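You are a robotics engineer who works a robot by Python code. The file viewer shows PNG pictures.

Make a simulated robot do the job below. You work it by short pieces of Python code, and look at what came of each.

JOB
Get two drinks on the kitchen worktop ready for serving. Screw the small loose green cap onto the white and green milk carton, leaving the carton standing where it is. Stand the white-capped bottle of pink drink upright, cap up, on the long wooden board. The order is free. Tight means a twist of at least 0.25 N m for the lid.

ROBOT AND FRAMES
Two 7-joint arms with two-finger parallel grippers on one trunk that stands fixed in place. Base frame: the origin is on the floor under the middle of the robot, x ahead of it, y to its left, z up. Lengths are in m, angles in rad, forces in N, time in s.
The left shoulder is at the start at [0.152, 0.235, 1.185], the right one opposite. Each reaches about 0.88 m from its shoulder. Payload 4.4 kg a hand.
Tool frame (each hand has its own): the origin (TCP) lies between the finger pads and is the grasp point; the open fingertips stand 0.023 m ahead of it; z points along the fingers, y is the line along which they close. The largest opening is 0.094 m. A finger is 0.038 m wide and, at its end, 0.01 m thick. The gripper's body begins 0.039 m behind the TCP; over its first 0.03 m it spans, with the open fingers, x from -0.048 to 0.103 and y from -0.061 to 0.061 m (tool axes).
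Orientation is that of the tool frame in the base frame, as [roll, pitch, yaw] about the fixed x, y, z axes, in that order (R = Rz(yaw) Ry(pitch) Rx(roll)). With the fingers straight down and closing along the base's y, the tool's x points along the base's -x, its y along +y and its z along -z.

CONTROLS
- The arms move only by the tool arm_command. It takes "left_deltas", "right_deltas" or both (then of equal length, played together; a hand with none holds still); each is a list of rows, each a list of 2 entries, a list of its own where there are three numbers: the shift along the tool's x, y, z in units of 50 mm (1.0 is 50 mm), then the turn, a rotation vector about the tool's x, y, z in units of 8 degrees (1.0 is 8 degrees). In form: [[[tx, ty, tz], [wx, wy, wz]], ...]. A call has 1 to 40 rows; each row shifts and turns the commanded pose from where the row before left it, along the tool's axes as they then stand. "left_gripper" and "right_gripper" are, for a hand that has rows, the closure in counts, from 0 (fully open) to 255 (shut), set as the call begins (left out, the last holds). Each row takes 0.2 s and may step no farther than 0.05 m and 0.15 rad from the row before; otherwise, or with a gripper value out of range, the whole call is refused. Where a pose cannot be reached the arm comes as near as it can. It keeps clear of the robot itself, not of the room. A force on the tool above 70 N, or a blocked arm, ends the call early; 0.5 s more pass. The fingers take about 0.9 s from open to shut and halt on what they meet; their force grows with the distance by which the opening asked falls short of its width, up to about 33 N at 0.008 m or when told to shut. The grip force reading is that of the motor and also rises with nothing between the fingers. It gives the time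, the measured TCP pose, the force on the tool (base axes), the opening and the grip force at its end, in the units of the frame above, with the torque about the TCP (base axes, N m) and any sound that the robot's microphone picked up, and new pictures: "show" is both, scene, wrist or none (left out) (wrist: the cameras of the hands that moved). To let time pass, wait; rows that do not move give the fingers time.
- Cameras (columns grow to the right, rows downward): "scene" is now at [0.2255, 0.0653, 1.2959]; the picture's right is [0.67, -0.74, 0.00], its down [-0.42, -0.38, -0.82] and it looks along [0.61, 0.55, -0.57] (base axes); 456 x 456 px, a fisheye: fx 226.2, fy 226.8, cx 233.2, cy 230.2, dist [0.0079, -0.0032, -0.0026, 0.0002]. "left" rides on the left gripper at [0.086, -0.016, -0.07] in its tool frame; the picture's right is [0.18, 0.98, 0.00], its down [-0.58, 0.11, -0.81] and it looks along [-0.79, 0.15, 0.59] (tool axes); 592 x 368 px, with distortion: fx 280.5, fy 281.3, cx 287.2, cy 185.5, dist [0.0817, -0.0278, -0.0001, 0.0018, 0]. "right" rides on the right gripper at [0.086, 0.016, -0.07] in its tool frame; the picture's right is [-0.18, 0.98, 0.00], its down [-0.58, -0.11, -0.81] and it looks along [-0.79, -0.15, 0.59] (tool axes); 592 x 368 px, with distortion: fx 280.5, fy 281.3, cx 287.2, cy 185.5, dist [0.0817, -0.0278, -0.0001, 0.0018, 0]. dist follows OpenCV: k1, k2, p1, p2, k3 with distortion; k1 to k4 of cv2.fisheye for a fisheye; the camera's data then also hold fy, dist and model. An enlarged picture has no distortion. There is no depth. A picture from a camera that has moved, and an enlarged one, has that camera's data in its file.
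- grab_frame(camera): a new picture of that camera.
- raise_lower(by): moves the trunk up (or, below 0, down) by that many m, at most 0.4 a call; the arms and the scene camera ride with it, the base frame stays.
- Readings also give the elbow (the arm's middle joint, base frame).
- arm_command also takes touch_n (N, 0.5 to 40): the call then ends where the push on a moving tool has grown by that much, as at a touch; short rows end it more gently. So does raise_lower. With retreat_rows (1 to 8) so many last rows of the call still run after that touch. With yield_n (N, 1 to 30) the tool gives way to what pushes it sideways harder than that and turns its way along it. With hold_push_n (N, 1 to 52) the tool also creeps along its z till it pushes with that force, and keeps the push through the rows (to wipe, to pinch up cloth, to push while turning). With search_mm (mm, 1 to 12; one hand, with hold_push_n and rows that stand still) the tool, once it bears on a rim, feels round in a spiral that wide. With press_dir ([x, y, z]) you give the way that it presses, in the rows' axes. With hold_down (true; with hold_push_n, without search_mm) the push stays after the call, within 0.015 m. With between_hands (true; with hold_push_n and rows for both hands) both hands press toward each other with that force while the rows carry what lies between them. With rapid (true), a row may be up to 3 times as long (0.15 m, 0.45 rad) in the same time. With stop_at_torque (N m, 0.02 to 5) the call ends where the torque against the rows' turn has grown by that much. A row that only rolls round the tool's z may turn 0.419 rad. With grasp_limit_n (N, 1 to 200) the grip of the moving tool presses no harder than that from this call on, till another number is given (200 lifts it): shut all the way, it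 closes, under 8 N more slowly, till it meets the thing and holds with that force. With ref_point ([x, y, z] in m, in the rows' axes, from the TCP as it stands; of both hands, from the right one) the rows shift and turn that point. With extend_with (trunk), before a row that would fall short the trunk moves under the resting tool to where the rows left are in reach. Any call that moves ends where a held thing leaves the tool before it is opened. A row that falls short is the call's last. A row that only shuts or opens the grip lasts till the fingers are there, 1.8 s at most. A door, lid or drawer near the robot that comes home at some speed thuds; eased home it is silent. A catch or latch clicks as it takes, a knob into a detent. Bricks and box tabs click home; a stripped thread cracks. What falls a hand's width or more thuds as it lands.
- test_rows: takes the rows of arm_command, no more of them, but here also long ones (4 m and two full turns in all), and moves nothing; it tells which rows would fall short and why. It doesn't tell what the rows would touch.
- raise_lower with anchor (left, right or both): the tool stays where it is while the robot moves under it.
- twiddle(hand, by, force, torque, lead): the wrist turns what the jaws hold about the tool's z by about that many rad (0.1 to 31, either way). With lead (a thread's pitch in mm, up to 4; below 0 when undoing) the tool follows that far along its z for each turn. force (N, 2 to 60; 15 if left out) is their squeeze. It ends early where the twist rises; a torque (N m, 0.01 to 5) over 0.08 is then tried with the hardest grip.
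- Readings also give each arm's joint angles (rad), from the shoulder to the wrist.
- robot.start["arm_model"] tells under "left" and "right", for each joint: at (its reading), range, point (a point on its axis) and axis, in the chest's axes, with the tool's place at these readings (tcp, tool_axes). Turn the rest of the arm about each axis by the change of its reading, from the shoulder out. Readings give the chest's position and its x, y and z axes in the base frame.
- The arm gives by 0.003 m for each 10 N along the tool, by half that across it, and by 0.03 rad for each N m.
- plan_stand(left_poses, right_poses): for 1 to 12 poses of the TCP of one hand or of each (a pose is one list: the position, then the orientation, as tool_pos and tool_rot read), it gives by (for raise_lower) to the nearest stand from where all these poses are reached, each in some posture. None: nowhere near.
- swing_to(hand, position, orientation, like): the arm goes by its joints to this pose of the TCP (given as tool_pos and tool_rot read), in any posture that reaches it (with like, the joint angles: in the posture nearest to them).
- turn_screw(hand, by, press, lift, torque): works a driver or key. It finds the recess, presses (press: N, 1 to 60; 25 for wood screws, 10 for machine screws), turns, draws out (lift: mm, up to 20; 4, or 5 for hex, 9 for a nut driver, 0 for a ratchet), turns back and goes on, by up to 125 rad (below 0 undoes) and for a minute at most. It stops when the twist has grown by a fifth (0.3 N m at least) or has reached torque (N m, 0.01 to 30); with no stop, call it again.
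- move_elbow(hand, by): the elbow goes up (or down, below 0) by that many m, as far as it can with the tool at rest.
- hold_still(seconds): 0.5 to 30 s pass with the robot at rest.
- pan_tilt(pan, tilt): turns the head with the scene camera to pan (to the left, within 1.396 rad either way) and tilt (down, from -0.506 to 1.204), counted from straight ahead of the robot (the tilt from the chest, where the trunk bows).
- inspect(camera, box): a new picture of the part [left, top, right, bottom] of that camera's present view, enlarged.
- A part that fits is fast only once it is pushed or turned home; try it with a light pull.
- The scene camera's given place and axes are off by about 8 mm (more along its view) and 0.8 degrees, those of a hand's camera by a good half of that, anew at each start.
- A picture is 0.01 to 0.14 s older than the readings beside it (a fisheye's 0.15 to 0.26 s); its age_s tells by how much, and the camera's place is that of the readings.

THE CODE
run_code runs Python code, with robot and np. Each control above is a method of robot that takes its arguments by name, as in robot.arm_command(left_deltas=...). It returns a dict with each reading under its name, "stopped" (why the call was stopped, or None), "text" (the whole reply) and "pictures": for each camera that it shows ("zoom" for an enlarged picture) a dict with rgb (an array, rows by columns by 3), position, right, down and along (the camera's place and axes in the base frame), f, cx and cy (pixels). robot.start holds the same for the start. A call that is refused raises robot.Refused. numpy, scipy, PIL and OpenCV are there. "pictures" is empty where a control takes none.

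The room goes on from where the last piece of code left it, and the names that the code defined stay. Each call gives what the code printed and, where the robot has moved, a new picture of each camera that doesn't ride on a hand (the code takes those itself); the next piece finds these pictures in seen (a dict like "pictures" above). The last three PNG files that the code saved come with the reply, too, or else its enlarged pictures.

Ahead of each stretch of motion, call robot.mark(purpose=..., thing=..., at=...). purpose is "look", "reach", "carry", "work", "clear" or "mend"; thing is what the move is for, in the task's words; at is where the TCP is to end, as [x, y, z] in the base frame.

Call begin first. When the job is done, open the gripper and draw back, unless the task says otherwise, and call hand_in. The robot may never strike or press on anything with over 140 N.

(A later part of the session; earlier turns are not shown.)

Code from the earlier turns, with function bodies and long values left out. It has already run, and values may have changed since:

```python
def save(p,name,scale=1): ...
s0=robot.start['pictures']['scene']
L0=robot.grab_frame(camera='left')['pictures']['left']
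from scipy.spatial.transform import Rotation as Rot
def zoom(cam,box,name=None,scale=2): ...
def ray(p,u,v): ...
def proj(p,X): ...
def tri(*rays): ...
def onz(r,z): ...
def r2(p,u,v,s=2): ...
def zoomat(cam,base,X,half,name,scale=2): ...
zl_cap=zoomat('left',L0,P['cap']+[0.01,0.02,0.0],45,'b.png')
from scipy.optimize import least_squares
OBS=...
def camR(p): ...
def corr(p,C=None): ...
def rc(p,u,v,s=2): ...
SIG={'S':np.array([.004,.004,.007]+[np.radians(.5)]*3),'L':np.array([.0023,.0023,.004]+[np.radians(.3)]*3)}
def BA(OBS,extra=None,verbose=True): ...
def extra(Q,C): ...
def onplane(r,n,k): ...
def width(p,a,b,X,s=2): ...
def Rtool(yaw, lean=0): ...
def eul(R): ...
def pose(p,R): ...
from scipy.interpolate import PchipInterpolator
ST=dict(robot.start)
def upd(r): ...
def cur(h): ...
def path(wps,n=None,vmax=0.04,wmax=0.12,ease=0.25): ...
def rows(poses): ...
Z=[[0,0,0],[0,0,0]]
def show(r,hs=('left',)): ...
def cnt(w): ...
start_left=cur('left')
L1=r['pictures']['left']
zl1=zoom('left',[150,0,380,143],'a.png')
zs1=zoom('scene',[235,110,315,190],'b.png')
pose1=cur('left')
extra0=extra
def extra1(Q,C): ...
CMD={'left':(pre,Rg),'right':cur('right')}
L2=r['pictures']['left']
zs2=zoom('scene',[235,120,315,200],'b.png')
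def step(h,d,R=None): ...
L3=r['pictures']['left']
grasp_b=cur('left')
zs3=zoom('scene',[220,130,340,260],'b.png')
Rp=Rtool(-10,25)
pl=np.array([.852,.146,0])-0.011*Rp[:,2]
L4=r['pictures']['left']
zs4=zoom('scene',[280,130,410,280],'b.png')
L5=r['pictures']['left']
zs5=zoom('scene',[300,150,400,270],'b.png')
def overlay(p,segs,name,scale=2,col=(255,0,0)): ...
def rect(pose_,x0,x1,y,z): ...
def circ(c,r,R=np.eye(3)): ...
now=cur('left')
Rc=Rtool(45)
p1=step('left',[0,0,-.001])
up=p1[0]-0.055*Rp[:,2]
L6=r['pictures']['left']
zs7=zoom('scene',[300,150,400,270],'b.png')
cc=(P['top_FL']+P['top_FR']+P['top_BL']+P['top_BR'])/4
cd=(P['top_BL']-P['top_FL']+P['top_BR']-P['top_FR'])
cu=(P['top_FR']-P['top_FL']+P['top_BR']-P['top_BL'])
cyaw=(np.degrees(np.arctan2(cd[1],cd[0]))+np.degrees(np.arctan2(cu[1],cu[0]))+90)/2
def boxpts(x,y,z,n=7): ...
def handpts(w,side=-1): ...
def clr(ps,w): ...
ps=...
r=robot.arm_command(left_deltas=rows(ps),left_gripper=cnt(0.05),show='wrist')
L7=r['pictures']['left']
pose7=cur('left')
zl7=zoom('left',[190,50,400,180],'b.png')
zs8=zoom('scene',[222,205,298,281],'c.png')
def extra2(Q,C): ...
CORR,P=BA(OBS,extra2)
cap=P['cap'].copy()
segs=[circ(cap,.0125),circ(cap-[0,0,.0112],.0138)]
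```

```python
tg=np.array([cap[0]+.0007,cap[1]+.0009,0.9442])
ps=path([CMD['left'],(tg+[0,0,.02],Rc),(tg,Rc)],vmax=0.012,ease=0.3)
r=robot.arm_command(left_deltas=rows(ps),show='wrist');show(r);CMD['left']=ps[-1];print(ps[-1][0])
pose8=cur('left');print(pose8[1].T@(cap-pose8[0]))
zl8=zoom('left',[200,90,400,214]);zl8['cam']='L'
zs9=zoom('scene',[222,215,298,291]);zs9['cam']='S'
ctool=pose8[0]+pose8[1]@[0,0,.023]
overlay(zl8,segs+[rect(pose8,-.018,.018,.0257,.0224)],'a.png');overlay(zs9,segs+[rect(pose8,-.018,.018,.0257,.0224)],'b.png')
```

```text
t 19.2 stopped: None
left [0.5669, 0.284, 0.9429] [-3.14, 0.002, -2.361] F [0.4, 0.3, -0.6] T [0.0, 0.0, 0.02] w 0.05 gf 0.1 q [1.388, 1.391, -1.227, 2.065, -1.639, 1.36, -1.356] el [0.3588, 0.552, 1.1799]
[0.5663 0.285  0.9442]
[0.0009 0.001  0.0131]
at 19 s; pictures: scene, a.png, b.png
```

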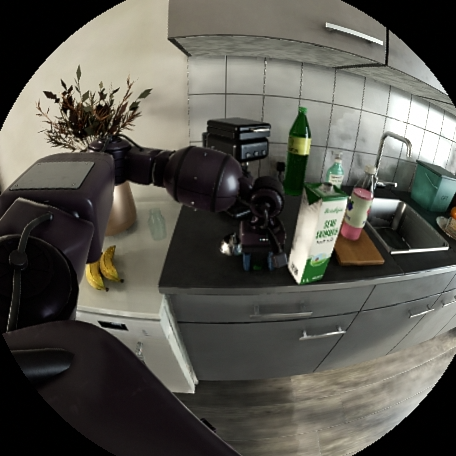

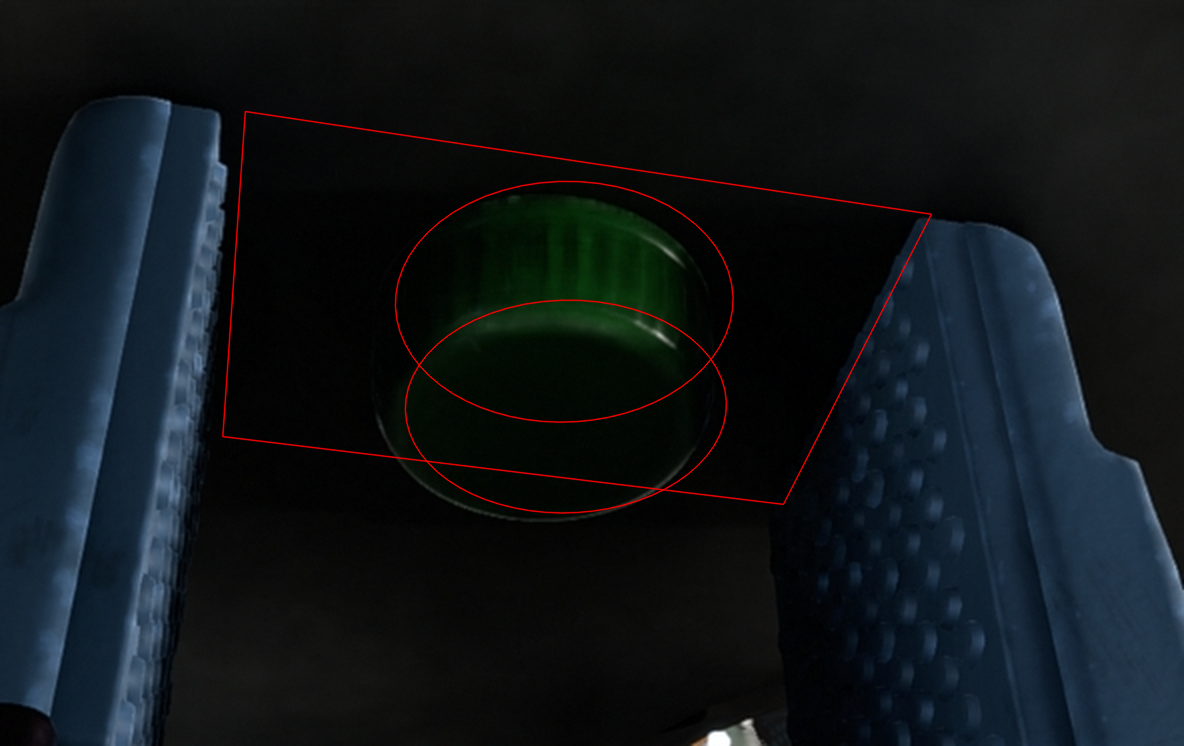

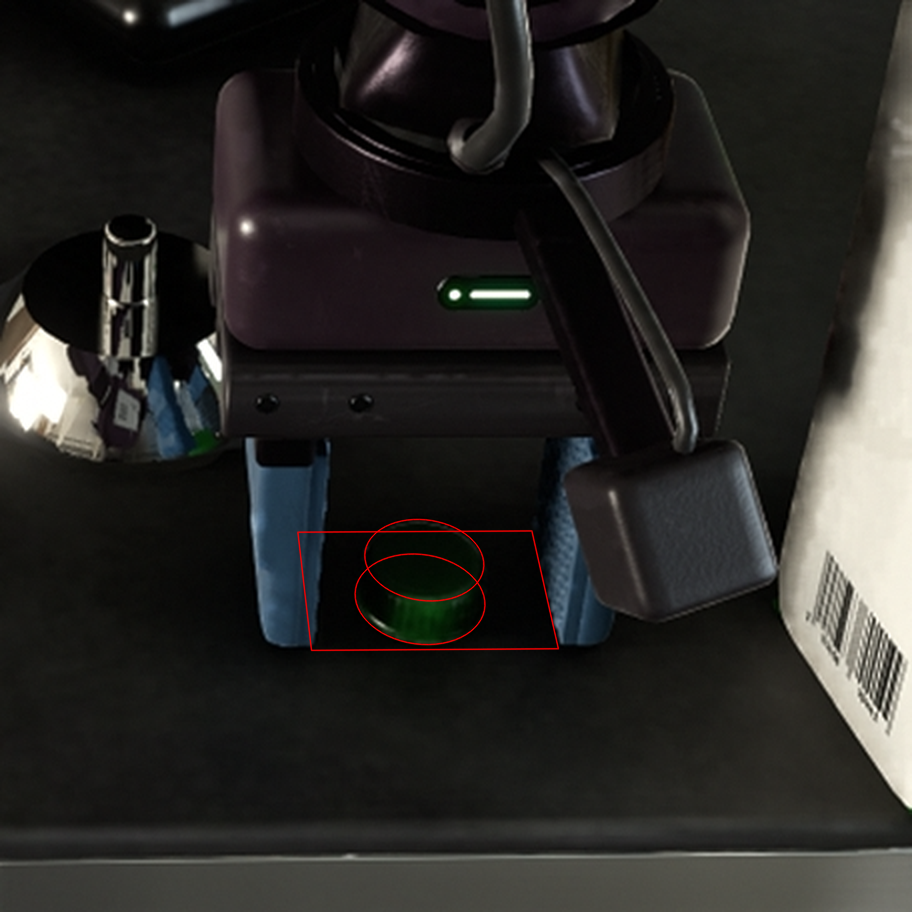

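```python
for ps_,pic in ((start_left,L0),(pose1,L1),(grasp_b,L3),(now,L5),(pose7,L7),(pose7,zl7),(pose8,zl8)):
    print(ps_[1].T@(pic['position']-ps_[0]), np.degrees(Rot.from_matrix(ps_[1].T@camR(pic)).as_euler('xyz')))
for s in (s0,zs1,zs2,zs3,zs4,zs5,zs7,zs8,zs9): print(s['position'],s['along'],s['right'])
r=robot.arm_command(left_deltas=[Z],left_gripper=255,show='wrist');show(r)
pose9=cur('left');L9=r['pictures']['left'];L9['cam']='L'
zl9=zoom('left',[200,90,400,214]);zl9['cam']='L'
def gam(p,name,g=0.55,s=2):
    q=dict(p);q['rgb']=255*(np.asarray(p['rgb'])/255.)**g;save(q,name,s)
gam(zl9,'a.png')
```

```text
[ 0.0856 -0.017  -0.0693] [-53.7038  -0.0092  79.3963]
[ 0.0857 -0.0164 -0.0694] [-53.7993   0.1027  79.4172]
[ 0.0856 -0.0164 -0.0694] [-53.6925   0.0452  79.2033]
[ 0.0868 -0.0154 -0.0696] [-53.8852  -0.0546  79.3989]
[ 0.0838 -0.0163 -0.0699] [-53.7357   0.1098  79.4446]
[ 0.0838 -0.0163 -0.0699] [-53.7357   0.1098  79.4446]
[ 0.0851 -0.018  -0.0717] [-53.7706   0.1371  79.3915]
[0.2255 0.0653 1.2959] [ 0.6071  0.5541 -0.5696] [ 0.6741 -0.7386  0.    ]
[0.225  0.0653 1.2964] [ 0.6072  0.5539 -0.5697] [ 0.6739 -0.7388  0.0001]
[0.2251 0.0653 1.2964] [ 0.6071  0.5539 -0.5697] [ 0.674  -0.7387  0.    ]
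[0.225  0.0652 1.2964] [ 0.6072  0.554  -0.5696] [ 0.674  -0.7388  0.    ]
[0.2262 0.0655 1.2954] [ 0.607   0.5538 -0.5699] [ 0.674  -0.7388 -0.0001]
[0.2262 0.0653 1.2953] [ 0.6071  0.5539 -0.5698] [ 0.674  -0.7388 -0.0001]
[0.2259 0.0653 1.2954] [ 0.6072  0.5539 -0.5697] [ 0.674  -0.7387  0.    ]
[0.2251 0.0653 1.2966] [ 0.6071  0.5539 -0.5698] [ 0.674  -0.7388 -0.0001]
[0.2248 0.0653 1.2966] [ 0.6072  0.5539 -0.5696] [ 0.674  -0.7388  0.0001]
t 20.4 stopped: None
left [0.567, 0.284, 0.9428] [-3.14, 0.002, -2.361] F [-0.7, -0.5, 0.6] T [0.01, 0.01, 0.03] w 0.0261 gf 32.7 q [1.388, 1.391, -1.227, 2.065, -1.639, 1.36, -1.356] el [0.3588, 0.552, 1.1799]
at 20 s; pictures: scene, a.png
```

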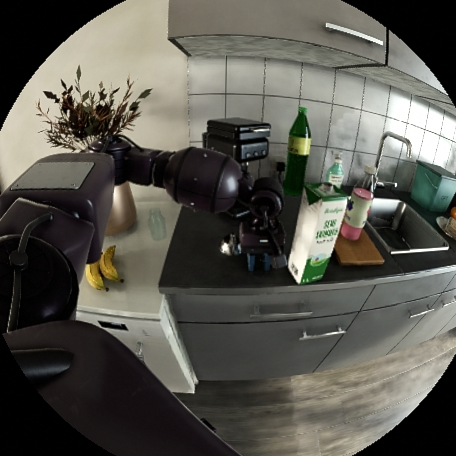

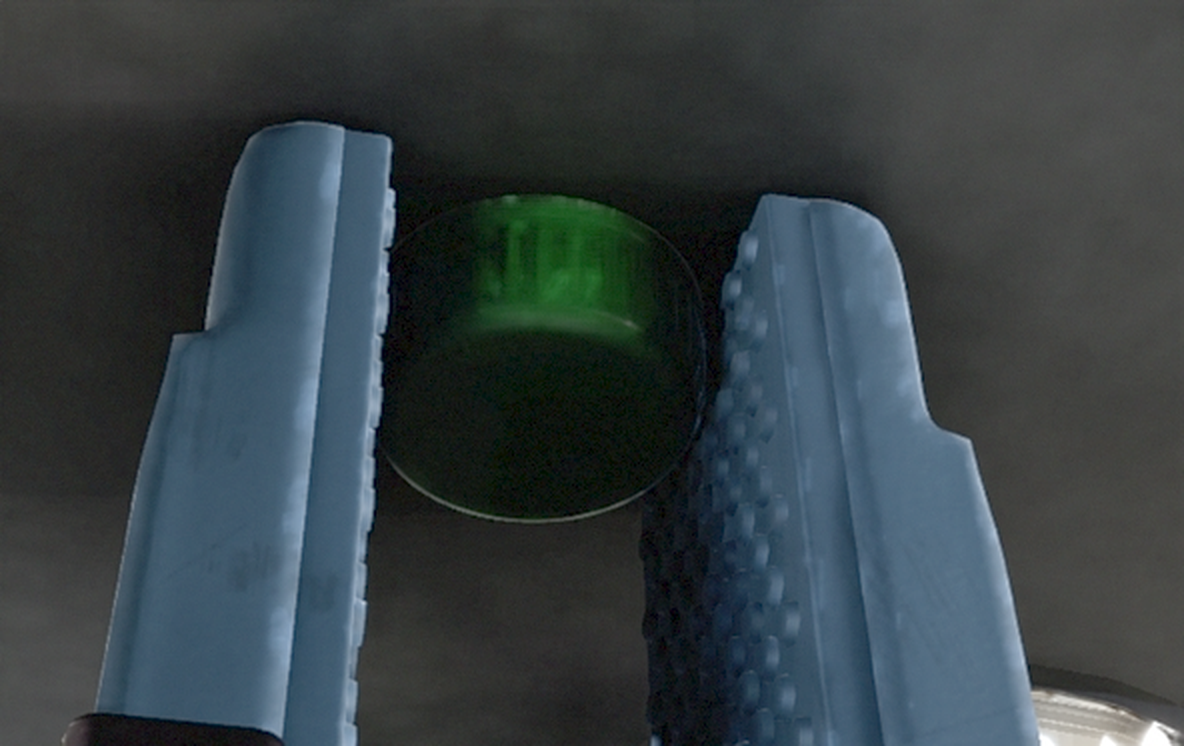

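```python
AM=robot.start['arm_model']
def fk(h,q,chest=None):
    m=AM[h];cp=np.array(ST['chest position']);CR=np.array(ST['chest axes']).T
    R=np.eye(3);t=np.zeros(3);pts=[];axs=[]
    for i in range(7):
        p=np.array(m['point'][i]);a=np.array(m['axis'][i]);a=a/np.linalg.norm(a)
        pts.append(cp+CR@(R@p+t));axs.append(CR@R@a)
        Ri=Rot.from_rotvec(a*(q[i]-m['at'][i])).as_matrix()
        t=R@(p-Ri@p)+t;R=R@Ri
    return cp+CR@(R@np.array(m['tcp'])+t),CR@R@np.array(m['tool_axes']).T,np.array(pts),np.array(axs)
p,R,pts,axs=fk('left',ST['left_joint angles']);print(p,eul(R),pts[3],pts[5])
def ik(h,p,R,q0,w=0.01):
    lo,hi=np.array(AM[h]['range']).T
    def f(q):
        a,B,_,_=fk(h,q);return np.r_[a-p,0.3*Rot.from_matrix(R.T@B).as_rotvec(),w*0.1*(q-q0)]
    return least_squares(f,np.clip(q0,lo+1e-4,hi-1e-4),bounds=(lo,hi)).x
q=np.array(ST['left_joint angles'])
sp=P['spout'].copy()
for X in ([cap[0],cap[1],1.07],[cap[0],cap[1],1.2],sp+[0,0,.05],sp+[0,0,.016]):
    q=ik('left',np.array(X),Rc,q);print(q,fk('left',q)[2][3])
zs10=zoom('scene',[165,130,305,275]);zs10['cam']='S'
ax=pts[3]-pts[5];ax/=np.linalg.norm(ax)
Rf=Rot.align_vectors([ax],[[0,0,1]])[0].as_matrix()
sg=[circ(pts[5]+ax*d,rr,Rf) for d,rr in ((.06,.035),(.09,.052),(.12,.058),(.15,.058),(.18,.052),(.21,.04))]+[[pts[3],pts[5]]]
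sg+=[circ(pose9[0]+[0,0,z],.1) for z in (.055,.09)]
overlay(zs10,sg,'a.png');gam(zs10,'b.png')
```

```text
[0.5662 0.2841 0.9442] [-3.1409  0.0024 -2.3623] [0.3584 0.5519 1.1805] [0.5659 0.2838 1.1061]
[ 1.5683  1.4706 -1.1117  2.0741 -1.4103  1.5568 -1.3753] [0.3473 0.5538 1.2318]
[ 1.7784  1.47   -1.0159  1.9562 -1.2222  1.7989 -1.3916] [0.3507 0.5417 1.2734]
[ 1.8805  1.1505 -1.0872  1.7377 -1.3013  1.8162 -1.2931] [0.4402 0.4599 1.2705]
[ 1.8282  1.1554 -1.1048  1.7792 -1.3379  1.7619 -1.2849] [0.44   0.4654 1.2558]
at 20 s; pictures: a.png, b.png
```

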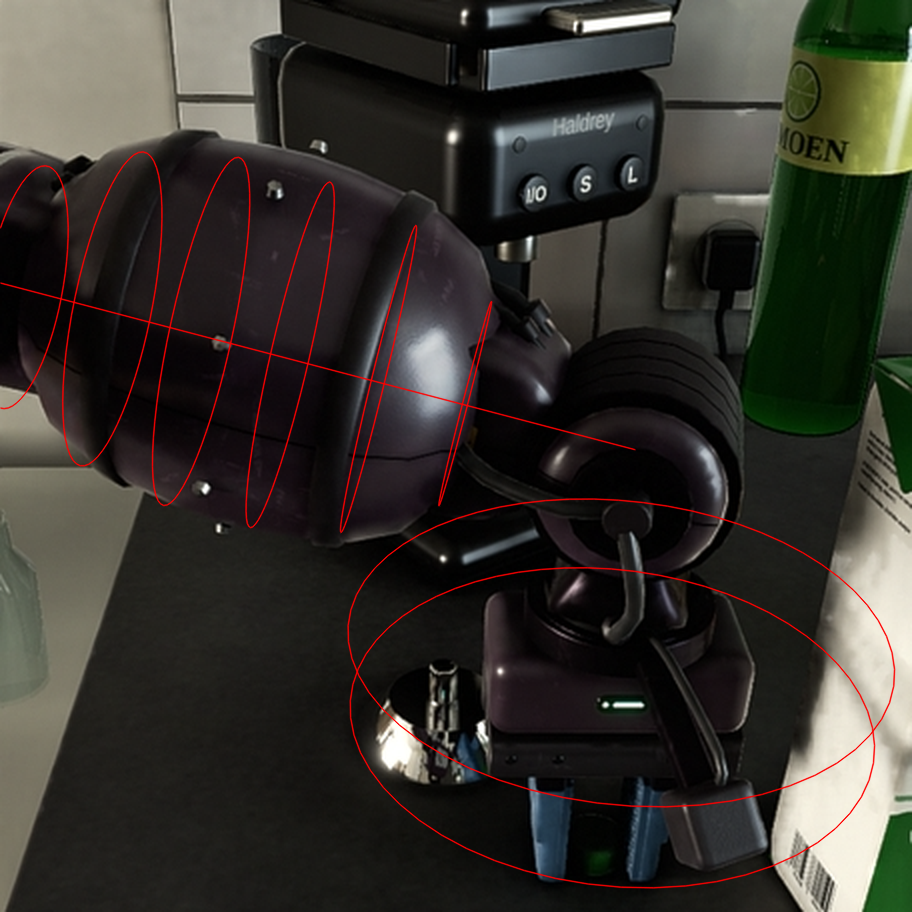

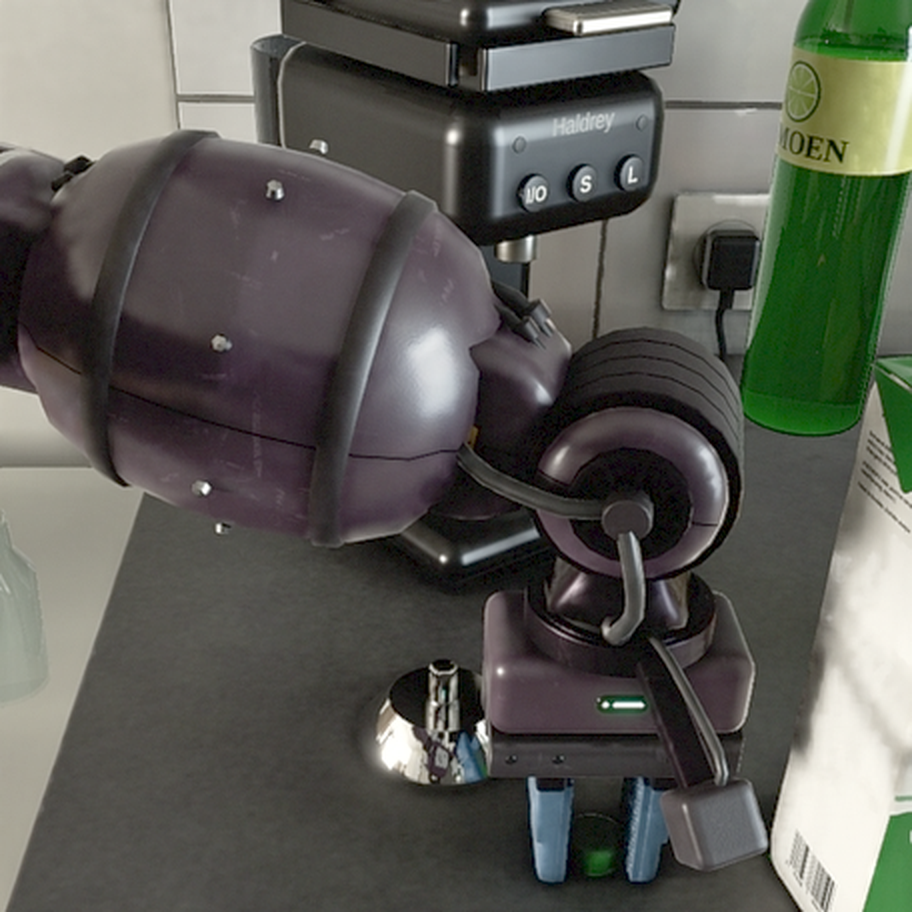

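```python
def ypath(wps,vmax=0.036,wmax=0.25,ease=0.2,n=None):
    A=np.array([list(p)+[np.radians(y)] for p,y in wps])
    cost=lambda Y:np.maximum(np.linalg.norm(np.diff(Y[:,:3],axis=0),axis=1)/vmax,np.abs(np.diff(Y[:,3]))/wmax)+1e-9
    s=np.r_[0,np.cumsum(cost(A))];f=PchipInterpolator(s,A);ss=np.linspace(0,s[-1],600);c=np.r_[0,np.cumsum(cost(f(ss)))]
    if n is None: n=max(2,int(np.ceil(c[-1]/(1-ease))))
    t=np.linspace(0,1,1001);v=np.minimum(1,np.minimum(t,1-t)/max(ease,1e-6)+1e-6);u=np.cumsum(v);u=(u-u[0])/(u[-1]-u[0])
    Y=f(np.interp(np.interp(np.linspace(0,1,n+1),t,u)*c[-1],c,ss))
    return [(y[:3],Rtool(np.degrees(y[3]))) for y in Y]
p0=CMD['left'][0];hov=np.array([sp[0],sp[1],1.197])
wp=[(p0,45),(np.array([p0[0]-.002,p0[1]+.003,1.02]),45),(np.array([p0[0]-.002,p0[1]+.003,1.125]),52),(np.array([p0[0]+.006,p0[1]-.010,1.195]),100),(np.array([.606,.222,1.208]),175),(hov,245)]
ps=ypath(wp);print(len(ps),clr(ps,.027),robot.test_rows(left_deltas=rows(ps))['text'])
assert clr(ps,.027).min()>0.017
robot.mark(purpose='carry',thing='small loose green cap',at=[float(v) for v in hov])
try:
    r=robot.arm_command(left_deltas=rows(ps),show='wrist')
except robot.Refused as e:
    print('refused',e);ps=ypath(wp,wmax=0.145,ease=0.15);print(len(ps))
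    r=robot.arm_command(left_deltas=rows(ps),show='wrist')
show(r);CMD['left']=ps[-1];print(ps[-1][0])
L10=r['pictures']['left'];L10['cam']='L';save(L10,'a.png',2);pose10=cur('left')
zl10=zoom('left',[190,50,410,200],'b.png');zl10['cam']='L'
zs11=zoom('scene',[290,140,366,216],'c.png');zs11['cam']='S'
```

```text
25 [0.021 0.022 0.022 0.023 0.025 0.025 0.025 0.025 0.036 0.04  0.035 0.037
 0.037 0.036 0.033 0.032 0.033 0.033 0.032 0.03  0.028 0.026 0.024 0.022
 0.022] every row is in reach
refused row 9 steps farther than a row can; nothing moved
35
t 27.6 stopped: None
left [0.6307, 0.1825, 1.1964] [-3.139, -0.001, 1.138] F [-0.2, -0.5, 0.7] T [0.01, 0.03, -0.02] w 0.0261 gf 33.2 q [2.056, 1.197, -1.344, 1.747, -1.211, 1.681, 2.159] el [0.4263, 0.4555, 1.312]
[0.6289 0.1836 1.197 ]
at 28 s; pictures: scene, a.png, b.png, c.png
```

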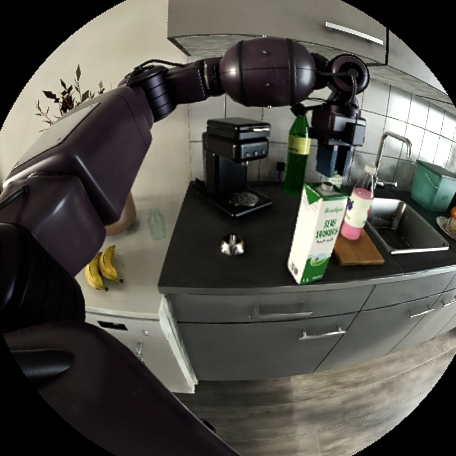

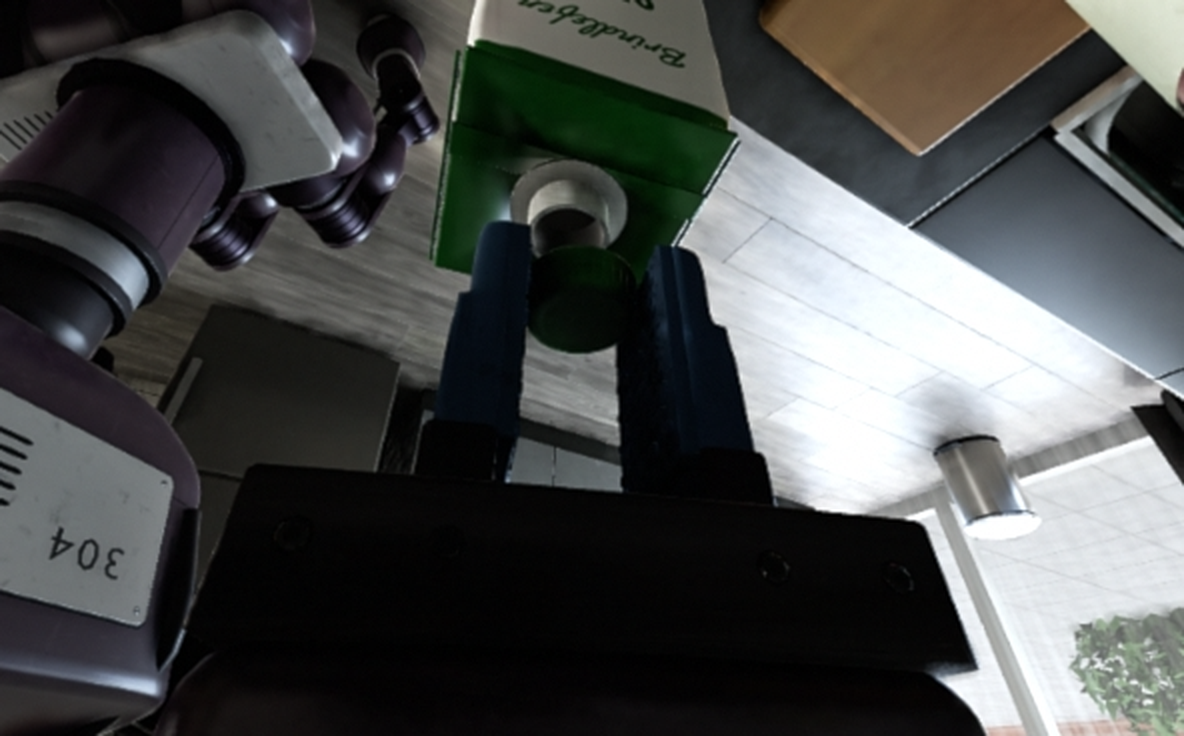

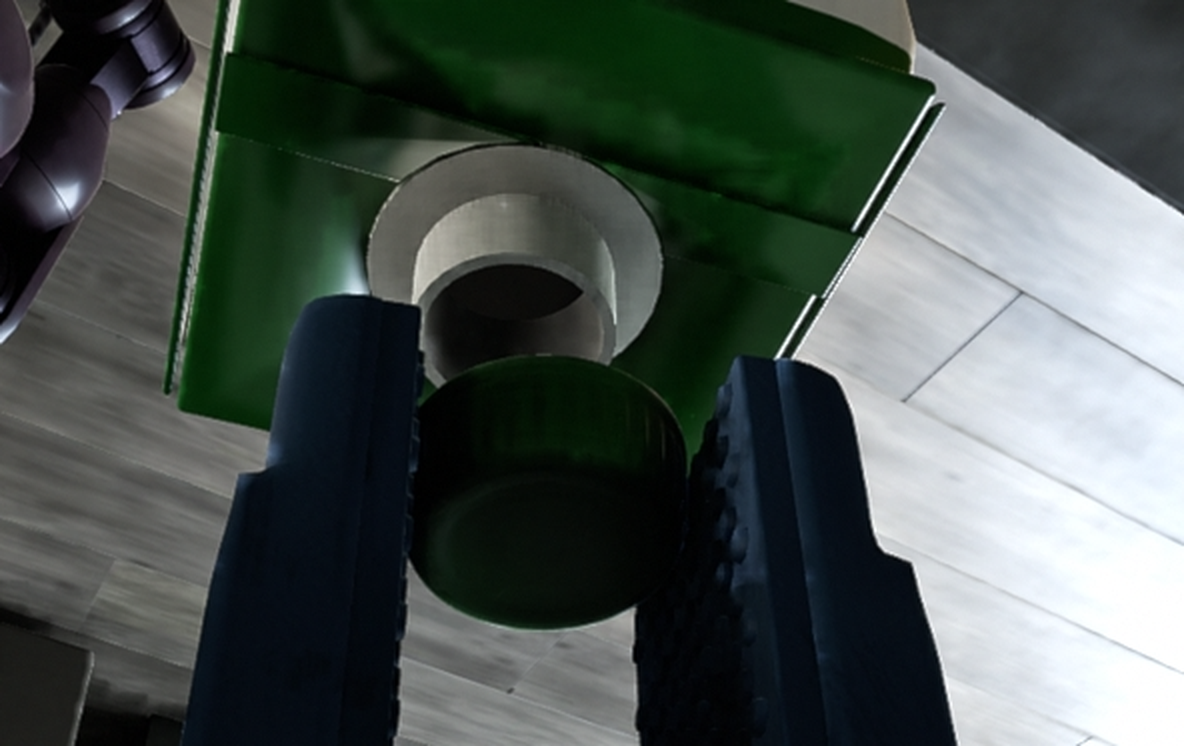

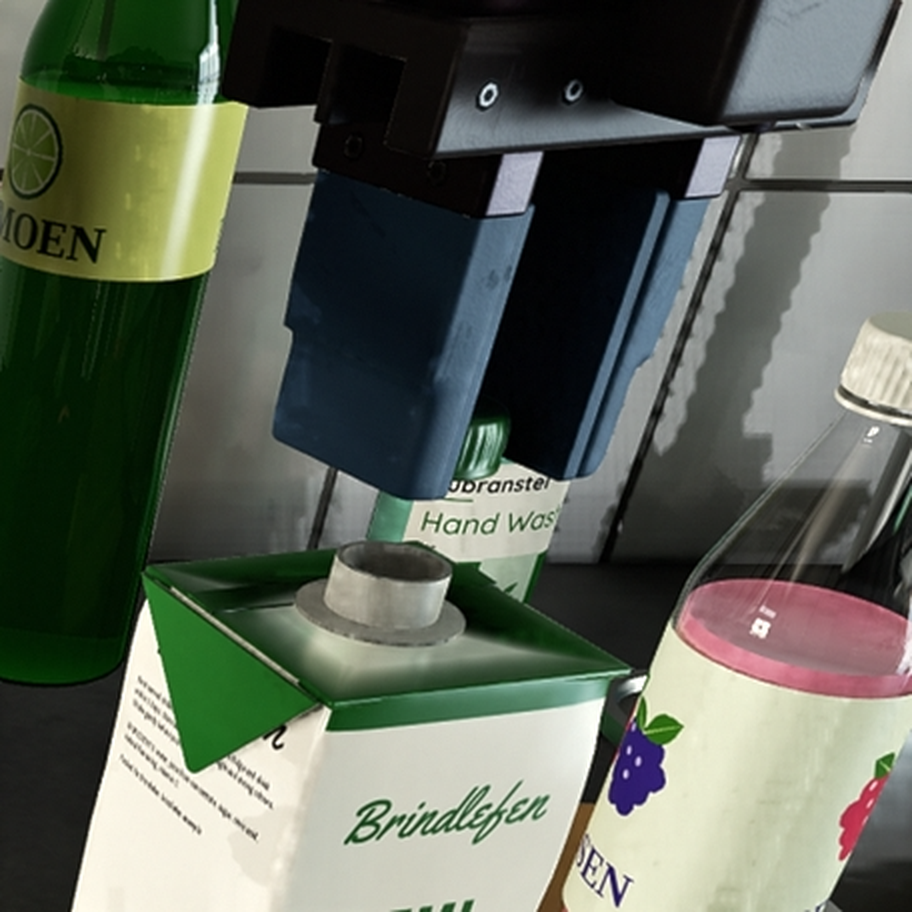

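```python
top=[P[k] for k in ('top_FL','top_FR','top_BR','top_BL','top_FL')]
overlay(zl10,[top,circ(sp,.011)],'a.png')
cc=(P['top_FL']+P['top_FR']+P['top_BL']+P['top_BR'])/4
dr=np.array([np.cos(np.radians(cyaw)),np.sin(np.radians(cyaw)),0])
Rh=Rtool(cyaw,90);hp=np.array([cc[0],cc[1],1.045])-0.009*dr;print(hp)
psr=path([CMD['right'],(hp-0.15*dr+[0,0,.05],Rtool(cyaw-10,78)),(hp-0.075*dr,Rh)],wmax=0.135,ease=0.2)
print(len(psr),clr(psr,.094),robot.test_rows(right_deltas=rows(psr+[(hp,Rh)]))['text'])
q=np.array(ST['right_joint angles'])
for p,R in psr[::2]+[(hp,Rh)]:
    q=ik('right',p,R,q);print(q.round(2),fk('right',q)[2][3].round(3),fk('right',q)[2][5].round(3))
```

```text
[0.6247 0.1762 1.045 ]
19 [0.239 0.238 0.235 0.23  0.221 0.211 0.2   0.187 0.174 0.159 0.145 0.13
 0.116 0.102 0.087 0.062 0.042 0.03  0.026] every row is in reach
[ 2.17  0.93 -0.91  1.93 -0.96  1.92 -1.46] [ 0.465 -0.368  1.345] [ 0.457 -0.049  1.481]
[ 2.16  0.93 -0.9   1.97 -1.02  1.91 -1.49] [ 0.465 -0.371  1.343] [ 0.447 -0.049  1.473]
[ 2.13  0.95 -0.9   2.1  -1.21  1.84 -1.57] [ 0.466 -0.38   1.334] [ 0.42  -0.054  1.444]
[ 2.06  0.97 -0.9   2.25 -1.47  1.73 -1.64] [ 0.468 -0.391  1.315] [ 0.397 -0.062  1.399]
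[ 1.97  0.98 -0.94  2.38 -1.78  1.59 -1.69] [ 0.474 -0.402  1.285] [ 0.386 -0.071  1.342]
[ 1.83  0.97 -1.01  2.46 -2.17  1.43 -1.74] [ 0.481 -0.411  1.238] [ 0.391 -0.078  1.276]
[ 1.65  0.94 -1.09  2.45 -2.6   1.22 -1.8 ] [ 0.483 -0.417  1.173] [ 0.411 -0.079  1.203]
[ 1.14  0.67 -0.81  2.32 -2.86  1.   -2.28] [ 0.441 -0.387  0.981] [ 0.446 -0.07   1.123]
[ 0.98  0.47 -0.75  2.12 -2.86  0.68 -2.58] [ 0.404 -0.338  0.908] [ 0.487 -0.039  1.063]
[ 0.98  0.44 -0.77  2.04 -2.86  0.56 -2.61] [ 0.404 -0.328  0.904] [ 0.502 -0.026  1.045]
[ 1.08  0.3  -0.78  1.8  -2.86  0.51 -2.64] [ 0.428 -0.264  0.916] [0.541 0.038 1.045]
at 28 s; pictures: scene, a.png
```

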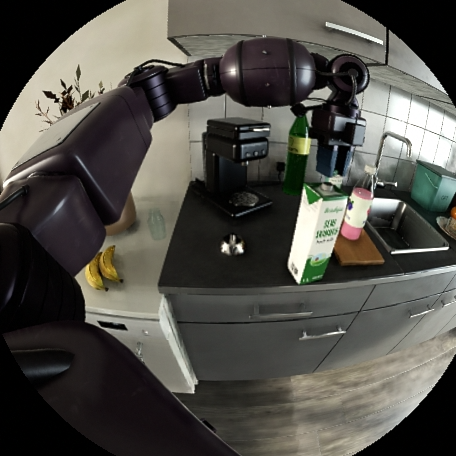

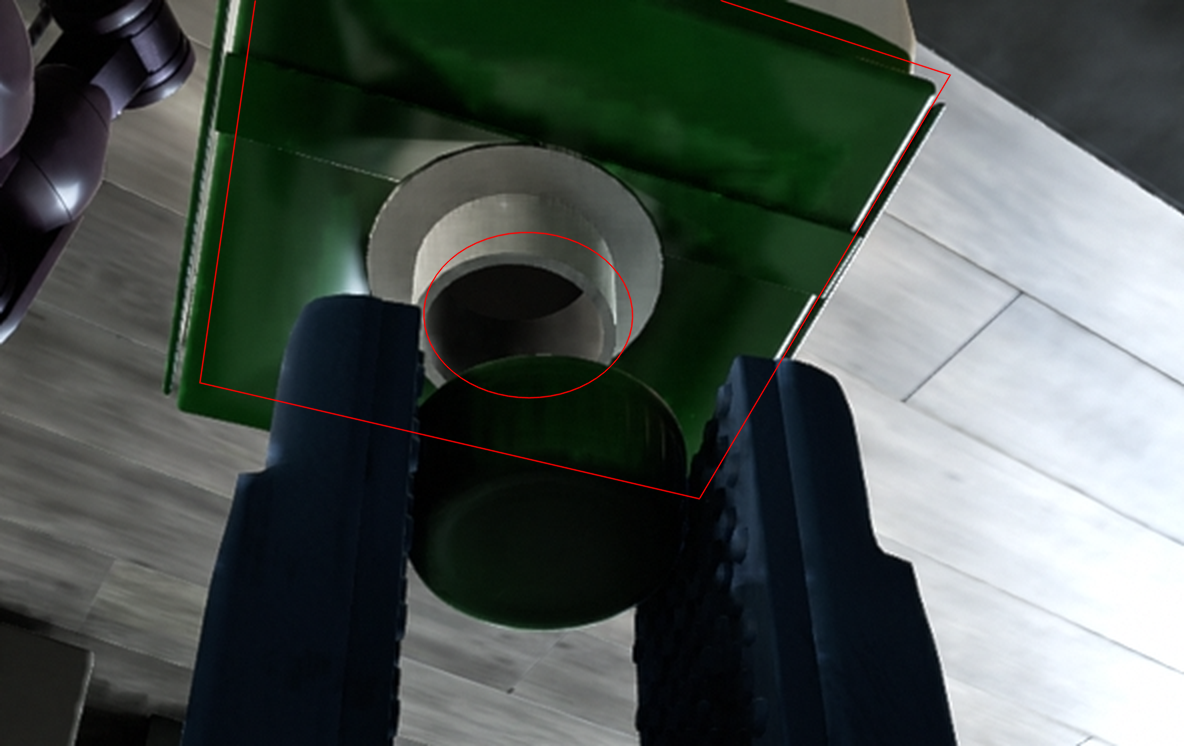

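```python
def BA2(OBS,extra=None,show_=None):
    names=list(OBS);G={};loc={}
    for k in names:
        loc[k]=[]
        for a in OBS[k]:
            o,d=r2(*a);R=camR(a[0]);key=(a[0]['cam'],)+tuple(np.round(o,4))
            gi=G.setdefault(key,len(G))
            loc[k].append((a[0]['cam'],o,R,np.linalg.solve(R,d),max(0.9/a[0]['f'],0.0008),gi))
    ng=len(G);o0=18+6*ng
    gs=np.array([[.0003]*3+[.0003]*3 if k[0]=='S' else [.0006]*3+[.0012]*3 for k in G]).ravel()
    x0=np.concatenate([CORR['S'],CORR['L'],CORR['R'],np.zeros(6*ng)]+[tri(*[rc(*a) for a in OBS[k]])[0] for k in names])
    def unpack(x): return {'S':x[:6],'L':x[6:12],'R':x[12:18]},x[18:o0].reshape(-1,6),{k:x[o0+3*i:o0+3+3*i] for i,k in enumerate(names)}
    ci=np.array(['SLR'.index(l[0]) for k in names for l in loc[k]]);O=np.array([l[1] for k in names for l in loc[k]]);RR=np.array([l[2] for k in names for l in loc[k]])
    DD=np.array([l[3] for k in names for l in loc[k]]);SS=np.array([l[4] for k in names for l in loc[k]]);GI=np.array([l[5] for k in names for l in loc[k]]);PI=np.array([i for i,k in enumerate(names) for l in loc[k]])
    def res(x,det=False):
        C,Gp,Q=unpack(x);CC=x[:18].reshape(3,6);X=x[o0:].reshape(-1,3)
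        v=X[PI]-(O+Gp[GI,:3]+np.einsum('nij,nj->ni',RR,CC[ci,:3]));v/=np.linalg.norm(v,axis=1)[:,None]
        dd=np.einsum('nij,nj->ni',RR,Rot.from_rotvec(CC[ci,3:]+Gp[GI,3:]).apply(DD));dd/=np.linalg.norm(dd,axis=1)[:,None]
        e=(v-dd)/SS[:,None]
        if det: return np.linalg.norm(e,axis=1)
        off=lambda p:Gp[G[(p['cam'],)+tuple(np.round(p['position'],4))]]
        return np.r_[np.concatenate([C[c]/SIG[c] for c in C]),Gp.ravel()/gs,e.ravel(),extra(Q,C,off) if extra else []]
    sol=least_squares(res,x0,loss='soft_l1',f_scale=2.0,x_scale=0.003)
    C,Gp,Q=unpack(sol.x);D=res(sol.x,True);sd=np.sqrt(np.diag(np.linalg.inv(sol.jac.T@sol.jac)))
    for i,c in enumerate(C): print(c,C[c][:3]*1000,np.degrees(C[c][3:]))
    for k,i in G.items(): print(k[0],np.array(k[1:]),(Gp[i,:3]*1000).round(1))
    for i,k in enumerate(names):
        if show_ is None or k in show_ or D[PI==i].max()>2.5: print(k,Q[k],D[PI==i].round(1),(sd[o0+3*i:o0+3+3*i]*1000).round(1))
    return C,Q,{k:Gp[i] for k,i in G.items()}
CAMT={'L':(np.array([.0856,-.0162,-.0698]),Rot.from_euler('xyz',[-53.77,0.05,79.39],degrees=True).as_matrix())}
def intool(pic,X,g=np.zeros(6)):
    t,Rm=CAMT[pic['cam']];Rw=camR(pic)@Rot.from_rotvec(g[3:]).as_matrix()
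    return t+Rm@(Rw.T@(X-pic['position']-g[:3]))
def extra3(Q,C,off):
    r=extra0(Q,C)
    a,b,c=[intool(zl1,Q[k],off(zl1)) for k in ('f1pp','f1pm','f1mp')]
    r+=[(a[0]+b[0])/.0015,(a[1]+c[1])/.0008,(a[2]-.023)/.001,(b[2]-.023)/.001,(c[2]-.023)/.001,(a[0]-c[0])/.0005,(a[1]-b[1])/.0007]
    a,c=[intool(zl7,Q[k],off(zl7)) for k in ('f7pp','f7mp')]
    return r+[(a[0]-.0187)/.0008,(c[0]-.0187)/.0008,(a[1]+c[1])/.0008,(a[2]-.023)/.001,(c[2]-.023)/.001]
OBS['spout']+=[(zl10,516,339),(zs11,394,564)]
OBS['top_FL']+=[(zl10,179,410),(zs11,333,706)]
OBS['top_FR']+=[(zs11,632,671)]
OBS['top_BL']+=[(zs11,144,566)]
OBS['top_BR']+=[(zl10,935,88)]
OBS['seamL']+=[(zl10,218,131)]
OBS['seamR']+=[(zl10,818,295)]
OBS['boardFR']+=[(L10,918,156)]
CORR,P,GO=BA2(OBS,extra3,['spout','top_FL','top_FR','top_BL','top_BR','bot_FL','bot_FR','bot_BL','cap'])
for lean in (75,80,90):
    Rh=Rtool(cyaw,lean)
    psr=path([CMD['right'],(hp-0.15*dr+[0,0,.05],Rtool(cyaw-10,lean-12)),(hp-0.075*dr,Rh)],wmax=0.135,ease=0.2)
    q=np.array(ST['right_joint angles'])
    for p,R in psr[::2]+[(hp,Rh)]: q=ik('right',p,R,q)
    print(lean,q.round(2),fk('right',q)[2][3].round(3))
```

```text
S [ 5.4608 -4.4718 -8.6805] [ 0.0244 -0.1019 -1.2723]
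L [ -0.5201  -5.4973 -10.9369] [-0.1426 -0.1055 -0.2261]
R [-0.4951 -1.3137 -3.6833] [ 0.2199 -0.2072 -0.3129]
S [0.2255 0.0653 1.2959] [ 0.  -0.   0.1]
L [0.2795 0.2617 1.4054] [-0.  -0.1  0.1]
R [ 0.3698 -0.0328  1.3897] [-0.1 -0.  -0. ]
L [0.6518 0.267  1.2672] [ 0.3  0.4 -0.6]
S [0.2261 0.0652 1.2952] [0.1 0.  0.1]
L [0.5188 0.214  1.059 ] [-0.2  0.1  0.2]
S [0.2251 0.0653 1.2966] [-0.1  0.  -0.1]
L [0.551  0.3169 1.2211] [-0.1  0.1  0.1]
L [0.5684 0.3128 1.172 ] [ 0.1 -0.3  0.1]
S [0.225  0.0653 1.2964] [-0.   0.  -0.2]
L [0.7409 0.1495 1.2073] [ 0.1 -0.1  0.1]
L [0.6881 0.158  1.2589] [-0.1 -0.  -0.1]
spout [0.6276 0.1835 1.1517] [0.9 0.5 1.  1.2 1. ] [0.6 0.5 0.7]
top_FL [0.5822 0.1728 1.14  ] [1.  1.1 0.4 0.4] [0.6 0.5 0.8]
top_FR [0.6387 0.1384 1.1397] [0.5 0.3 0.3] [1.  0.6 0.9]
top_BL [0.6163 0.229  1.1403] [0.6 0.9 0.9 0.9] [0.7 0.5 0.8]
top_BR [0.6726 0.1944 1.1404] [0.5 0.2 0.2] [0.7 0.5 0.8]
cap [0.5655 0.284  0.9303] [0.7 0.2 0.2 0.4] [0.7 0.7 1.1]
bot_BL [0.6168 0.2289 0.9192] [0.7 0.9 0.1 0.2] [1.  0.6 1.4]
bot_FL [0.583  0.1742 0.9195] [0.1 0.3] [1.1 0.8 1.5]
bot_FR [0.638  0.1396 0.9196] [0.7 0.4] [1.3 0.9 1.6]
f1pm [0.6843 0.3669 1.1806] [3.2 2.6] [1.1 0.8 0.8]
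75 [ 1.5   0.54 -1.18  1.83 -2.83  0.63 -2.11] [ 0.508 -0.302  1.068]
80 [ 1.34  0.47 -1.02  1.83 -2.86  0.61 -2.29] [ 0.485 -0.296  1.006]
90 [ 1.08  0.3  -0.78  1.8  -2.86  0.51 -2.64] [ 0.428 -0.264  0.916]
at 28 s; pictures: none, as the robot has not moved
```

```python
sp=P['spout'].copy()
cc=(P['top_FL']+P['top_FR']+P['top_BL']+P['top_BR'])/4
cd=(P['top_BL']-P['top_FL']+P['top_BR']-P['top_FR']);cu=(P['top_FR']-P['top_FL']+P['top_BR']-P['top_BL'])
cyaw=(np.degrees(np.arctan2(cd[1],cd[0]))+np.degrees(np.arctan2(cu[1],cu[0]))+90)/2;print(cc,cyaw)
dr=np.array([np.cos(np.radians(cyaw)),np.sin(np.radians(cyaw)),0])
Rh=Rtool(cyaw,80);hp=np.array([cc[0],cc[1],1.04])-0.014*dr
psr=path([CMD['right'],(hp-0.135*dr+[0,0,.06],Rtool(cyaw-10,68)),(hp-0.065*Rh[:,2],Rh)],wmax=0.135,ease=0.2)
t=robot.test_rows(right_deltas=rows(psr+[(hp,Rh)]))['text'];print(len(psr),clr(psr,.094),t)
assert 'every row' in t
robot.mark(purpose='reach',thing='white and green milk carton',at=[float(v) for v in hp])
r=robot.arm_command(right_deltas=rows(psr),right_gripper=0,show='wrist');show(r,('left','right'));CMD['right']=psr[-1];print(psr[-1][0],eul(Rh))
R1=r['pictures']['right'];R1['cam']='R';poseR1=cur('right')
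edges=[[P['top_'+k],P['top_'+k]-[0,0,.22]] for k in ('FL','FR')]+[[P['top_FL'],P['top_FR']]]
overlay(R1,edges+[rect(poseR1,-.018,.018,.0477,.0224)],'a.png')
zs12=zoom('scene',[275,170,395,290]);zs12['cam']='S'
overlay(zs12,edges+[rect(poseR1,-.018,.018,.0477,.0224)],'b.png')
```

```text
[0.6275 0.1837 1.1401] 58.66525857942334
18 [0.238 0.237 0.233 0.226 0.215 0.202 0.188 0.173 0.157 0.14  0.124 0.108
 0.093 0.077 0.054 0.033 0.021 0.017] every row is in reach
t 31.3 stopped: None
left [0.6308, 0.1827, 1.1959] [-3.139, -0.001, 1.138] F [0.1, 0.4, -0.6] T [0.0, 0.01, -0.03] w 0.0261 gf 33.6 q [2.061, 1.199, -1.358, 1.747, -1.21, 1.674, 2.155] el [0.4244, 0.4598, 1.3139]
right [0.5855, 0.117, 1.0512] [-3.136, 1.395, -2.111] F [-0.2, -1.1, -0.1] T [-0.01, -0.01, 0.03] w 0.0942 gf 0.0 q [1.239, 0.606, -0.979, 2.059, -2.861, 0.684, -2.285] el [0.4646, -0.3546, 0.9967]
[0.5869 0.117  1.0513] [ 3.1416  1.3963 -2.1177]
at 31 s; pictures: scene, a.png, b.png
```

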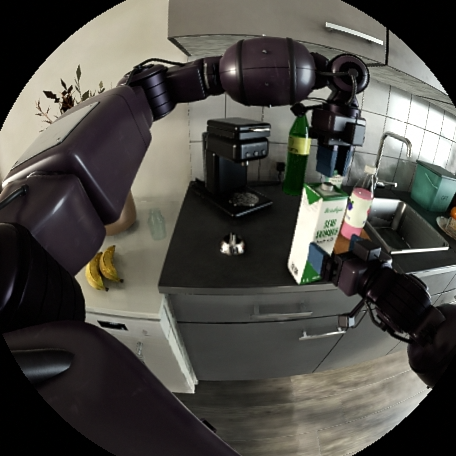

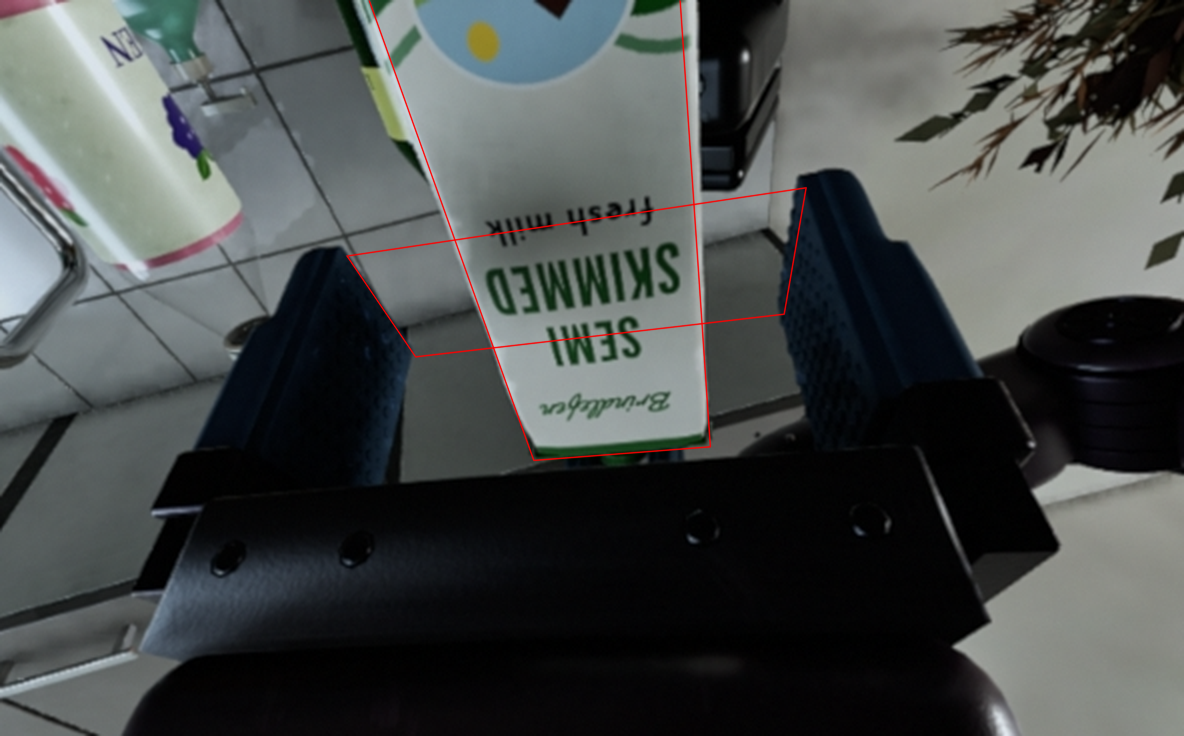

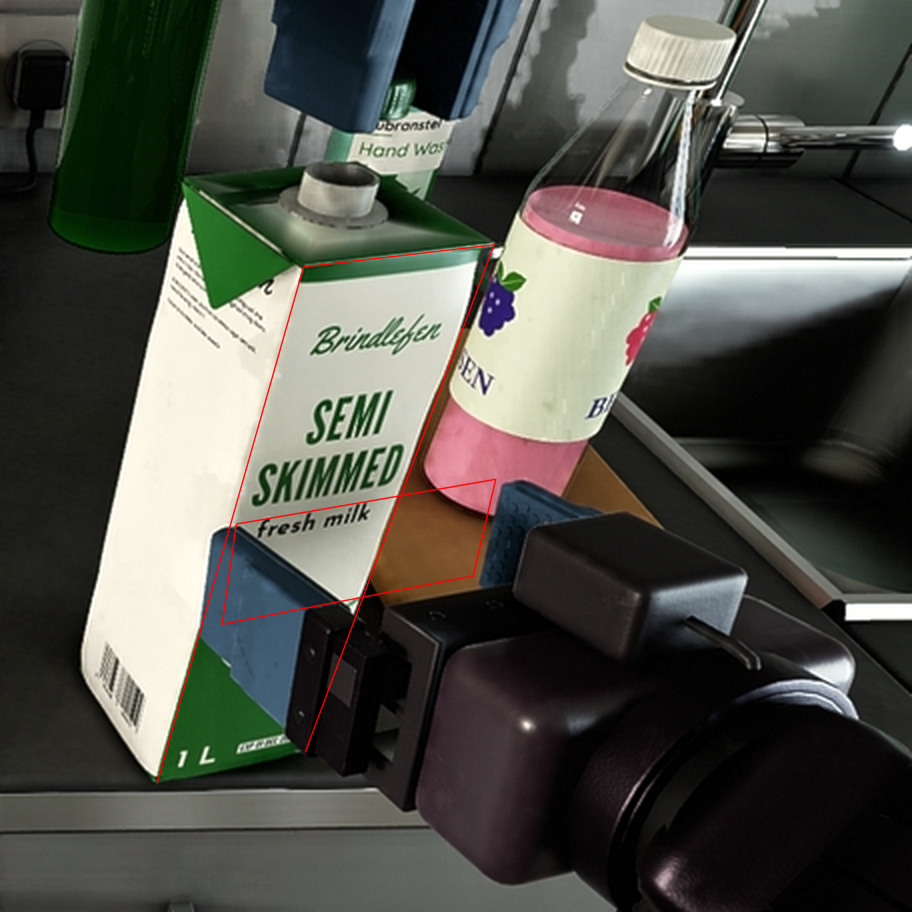

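```python
psr=path([CMD['right'],(hp,Rh)],vmax=0.016,ease=0.3)
r=robot.arm_command(right_deltas=rows(psr));show(r,('right',));CMD['right']=psr[-1];print(hp)
assert r['stopped'] is None and np.linalg.norm(r['right_force'])<3
r=robot.arm_command(right_deltas=[Z],right_gripper=255,grasp_limit_n=15,show='wrist');show(r,('left','right'))
zl11=zoom('left',[190,50,410,200]);zl11['cam']='L'
zs13=zoom('scene',[290,140,366,216]);zs13['cam']='S'
top=[P[k] for k in ('top_FL','top_FR','top_BR','top_BL','top_FL')]
overlay(zl11,[top,circ(sp,.011)],'a.png');overlay(zs13,[top,circ(sp,.011)],'b.png')
zs14=zoom('scene',[275,170,395,290],'c.png')
```

```text
t 32.8 stopped: None
right [0.6197, 0.1732, 1.0402] [-3.141, 1.395, -2.117] F [-0.3, 0.8, 0.8] T [-0.01, -0.03, 0.02] w 0.0942 gf 0.1 q [1.274, 0.447, -0.97, 1.847, -2.841, 0.637, -2.372] el [0.4745, -0.2966, 0.9848]
[0.6202 0.1717 1.04  ]
t 35.1 stopped: None
left [0.6306, 0.1827, 1.196] [-3.139, -0.001, 1.138] F [0.2, -0.8, -0.3] T [-0.02, -0.02, 0.0] w 0.0261 gf 33.2 q [2.063, 1.199, -1.358, 1.747, -1.208, 1.674, 2.155] el [0.4287, 0.4573, 1.3126]
right [0.6202, 0.1729, 1.04] [-3.14, 1.395, -2.119] F [1.3, -1.3, 1.7] T [0.01, -0.04, -0.03] w 0.068 gf 13.2 q [1.274, 0.445, -0.969, 1.845, -2.845, 0.639, -2.372] el [0.4734, -0.2938, 0.9856]
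at 35 s; pictures: scene, a.png, b.png, c.png
```

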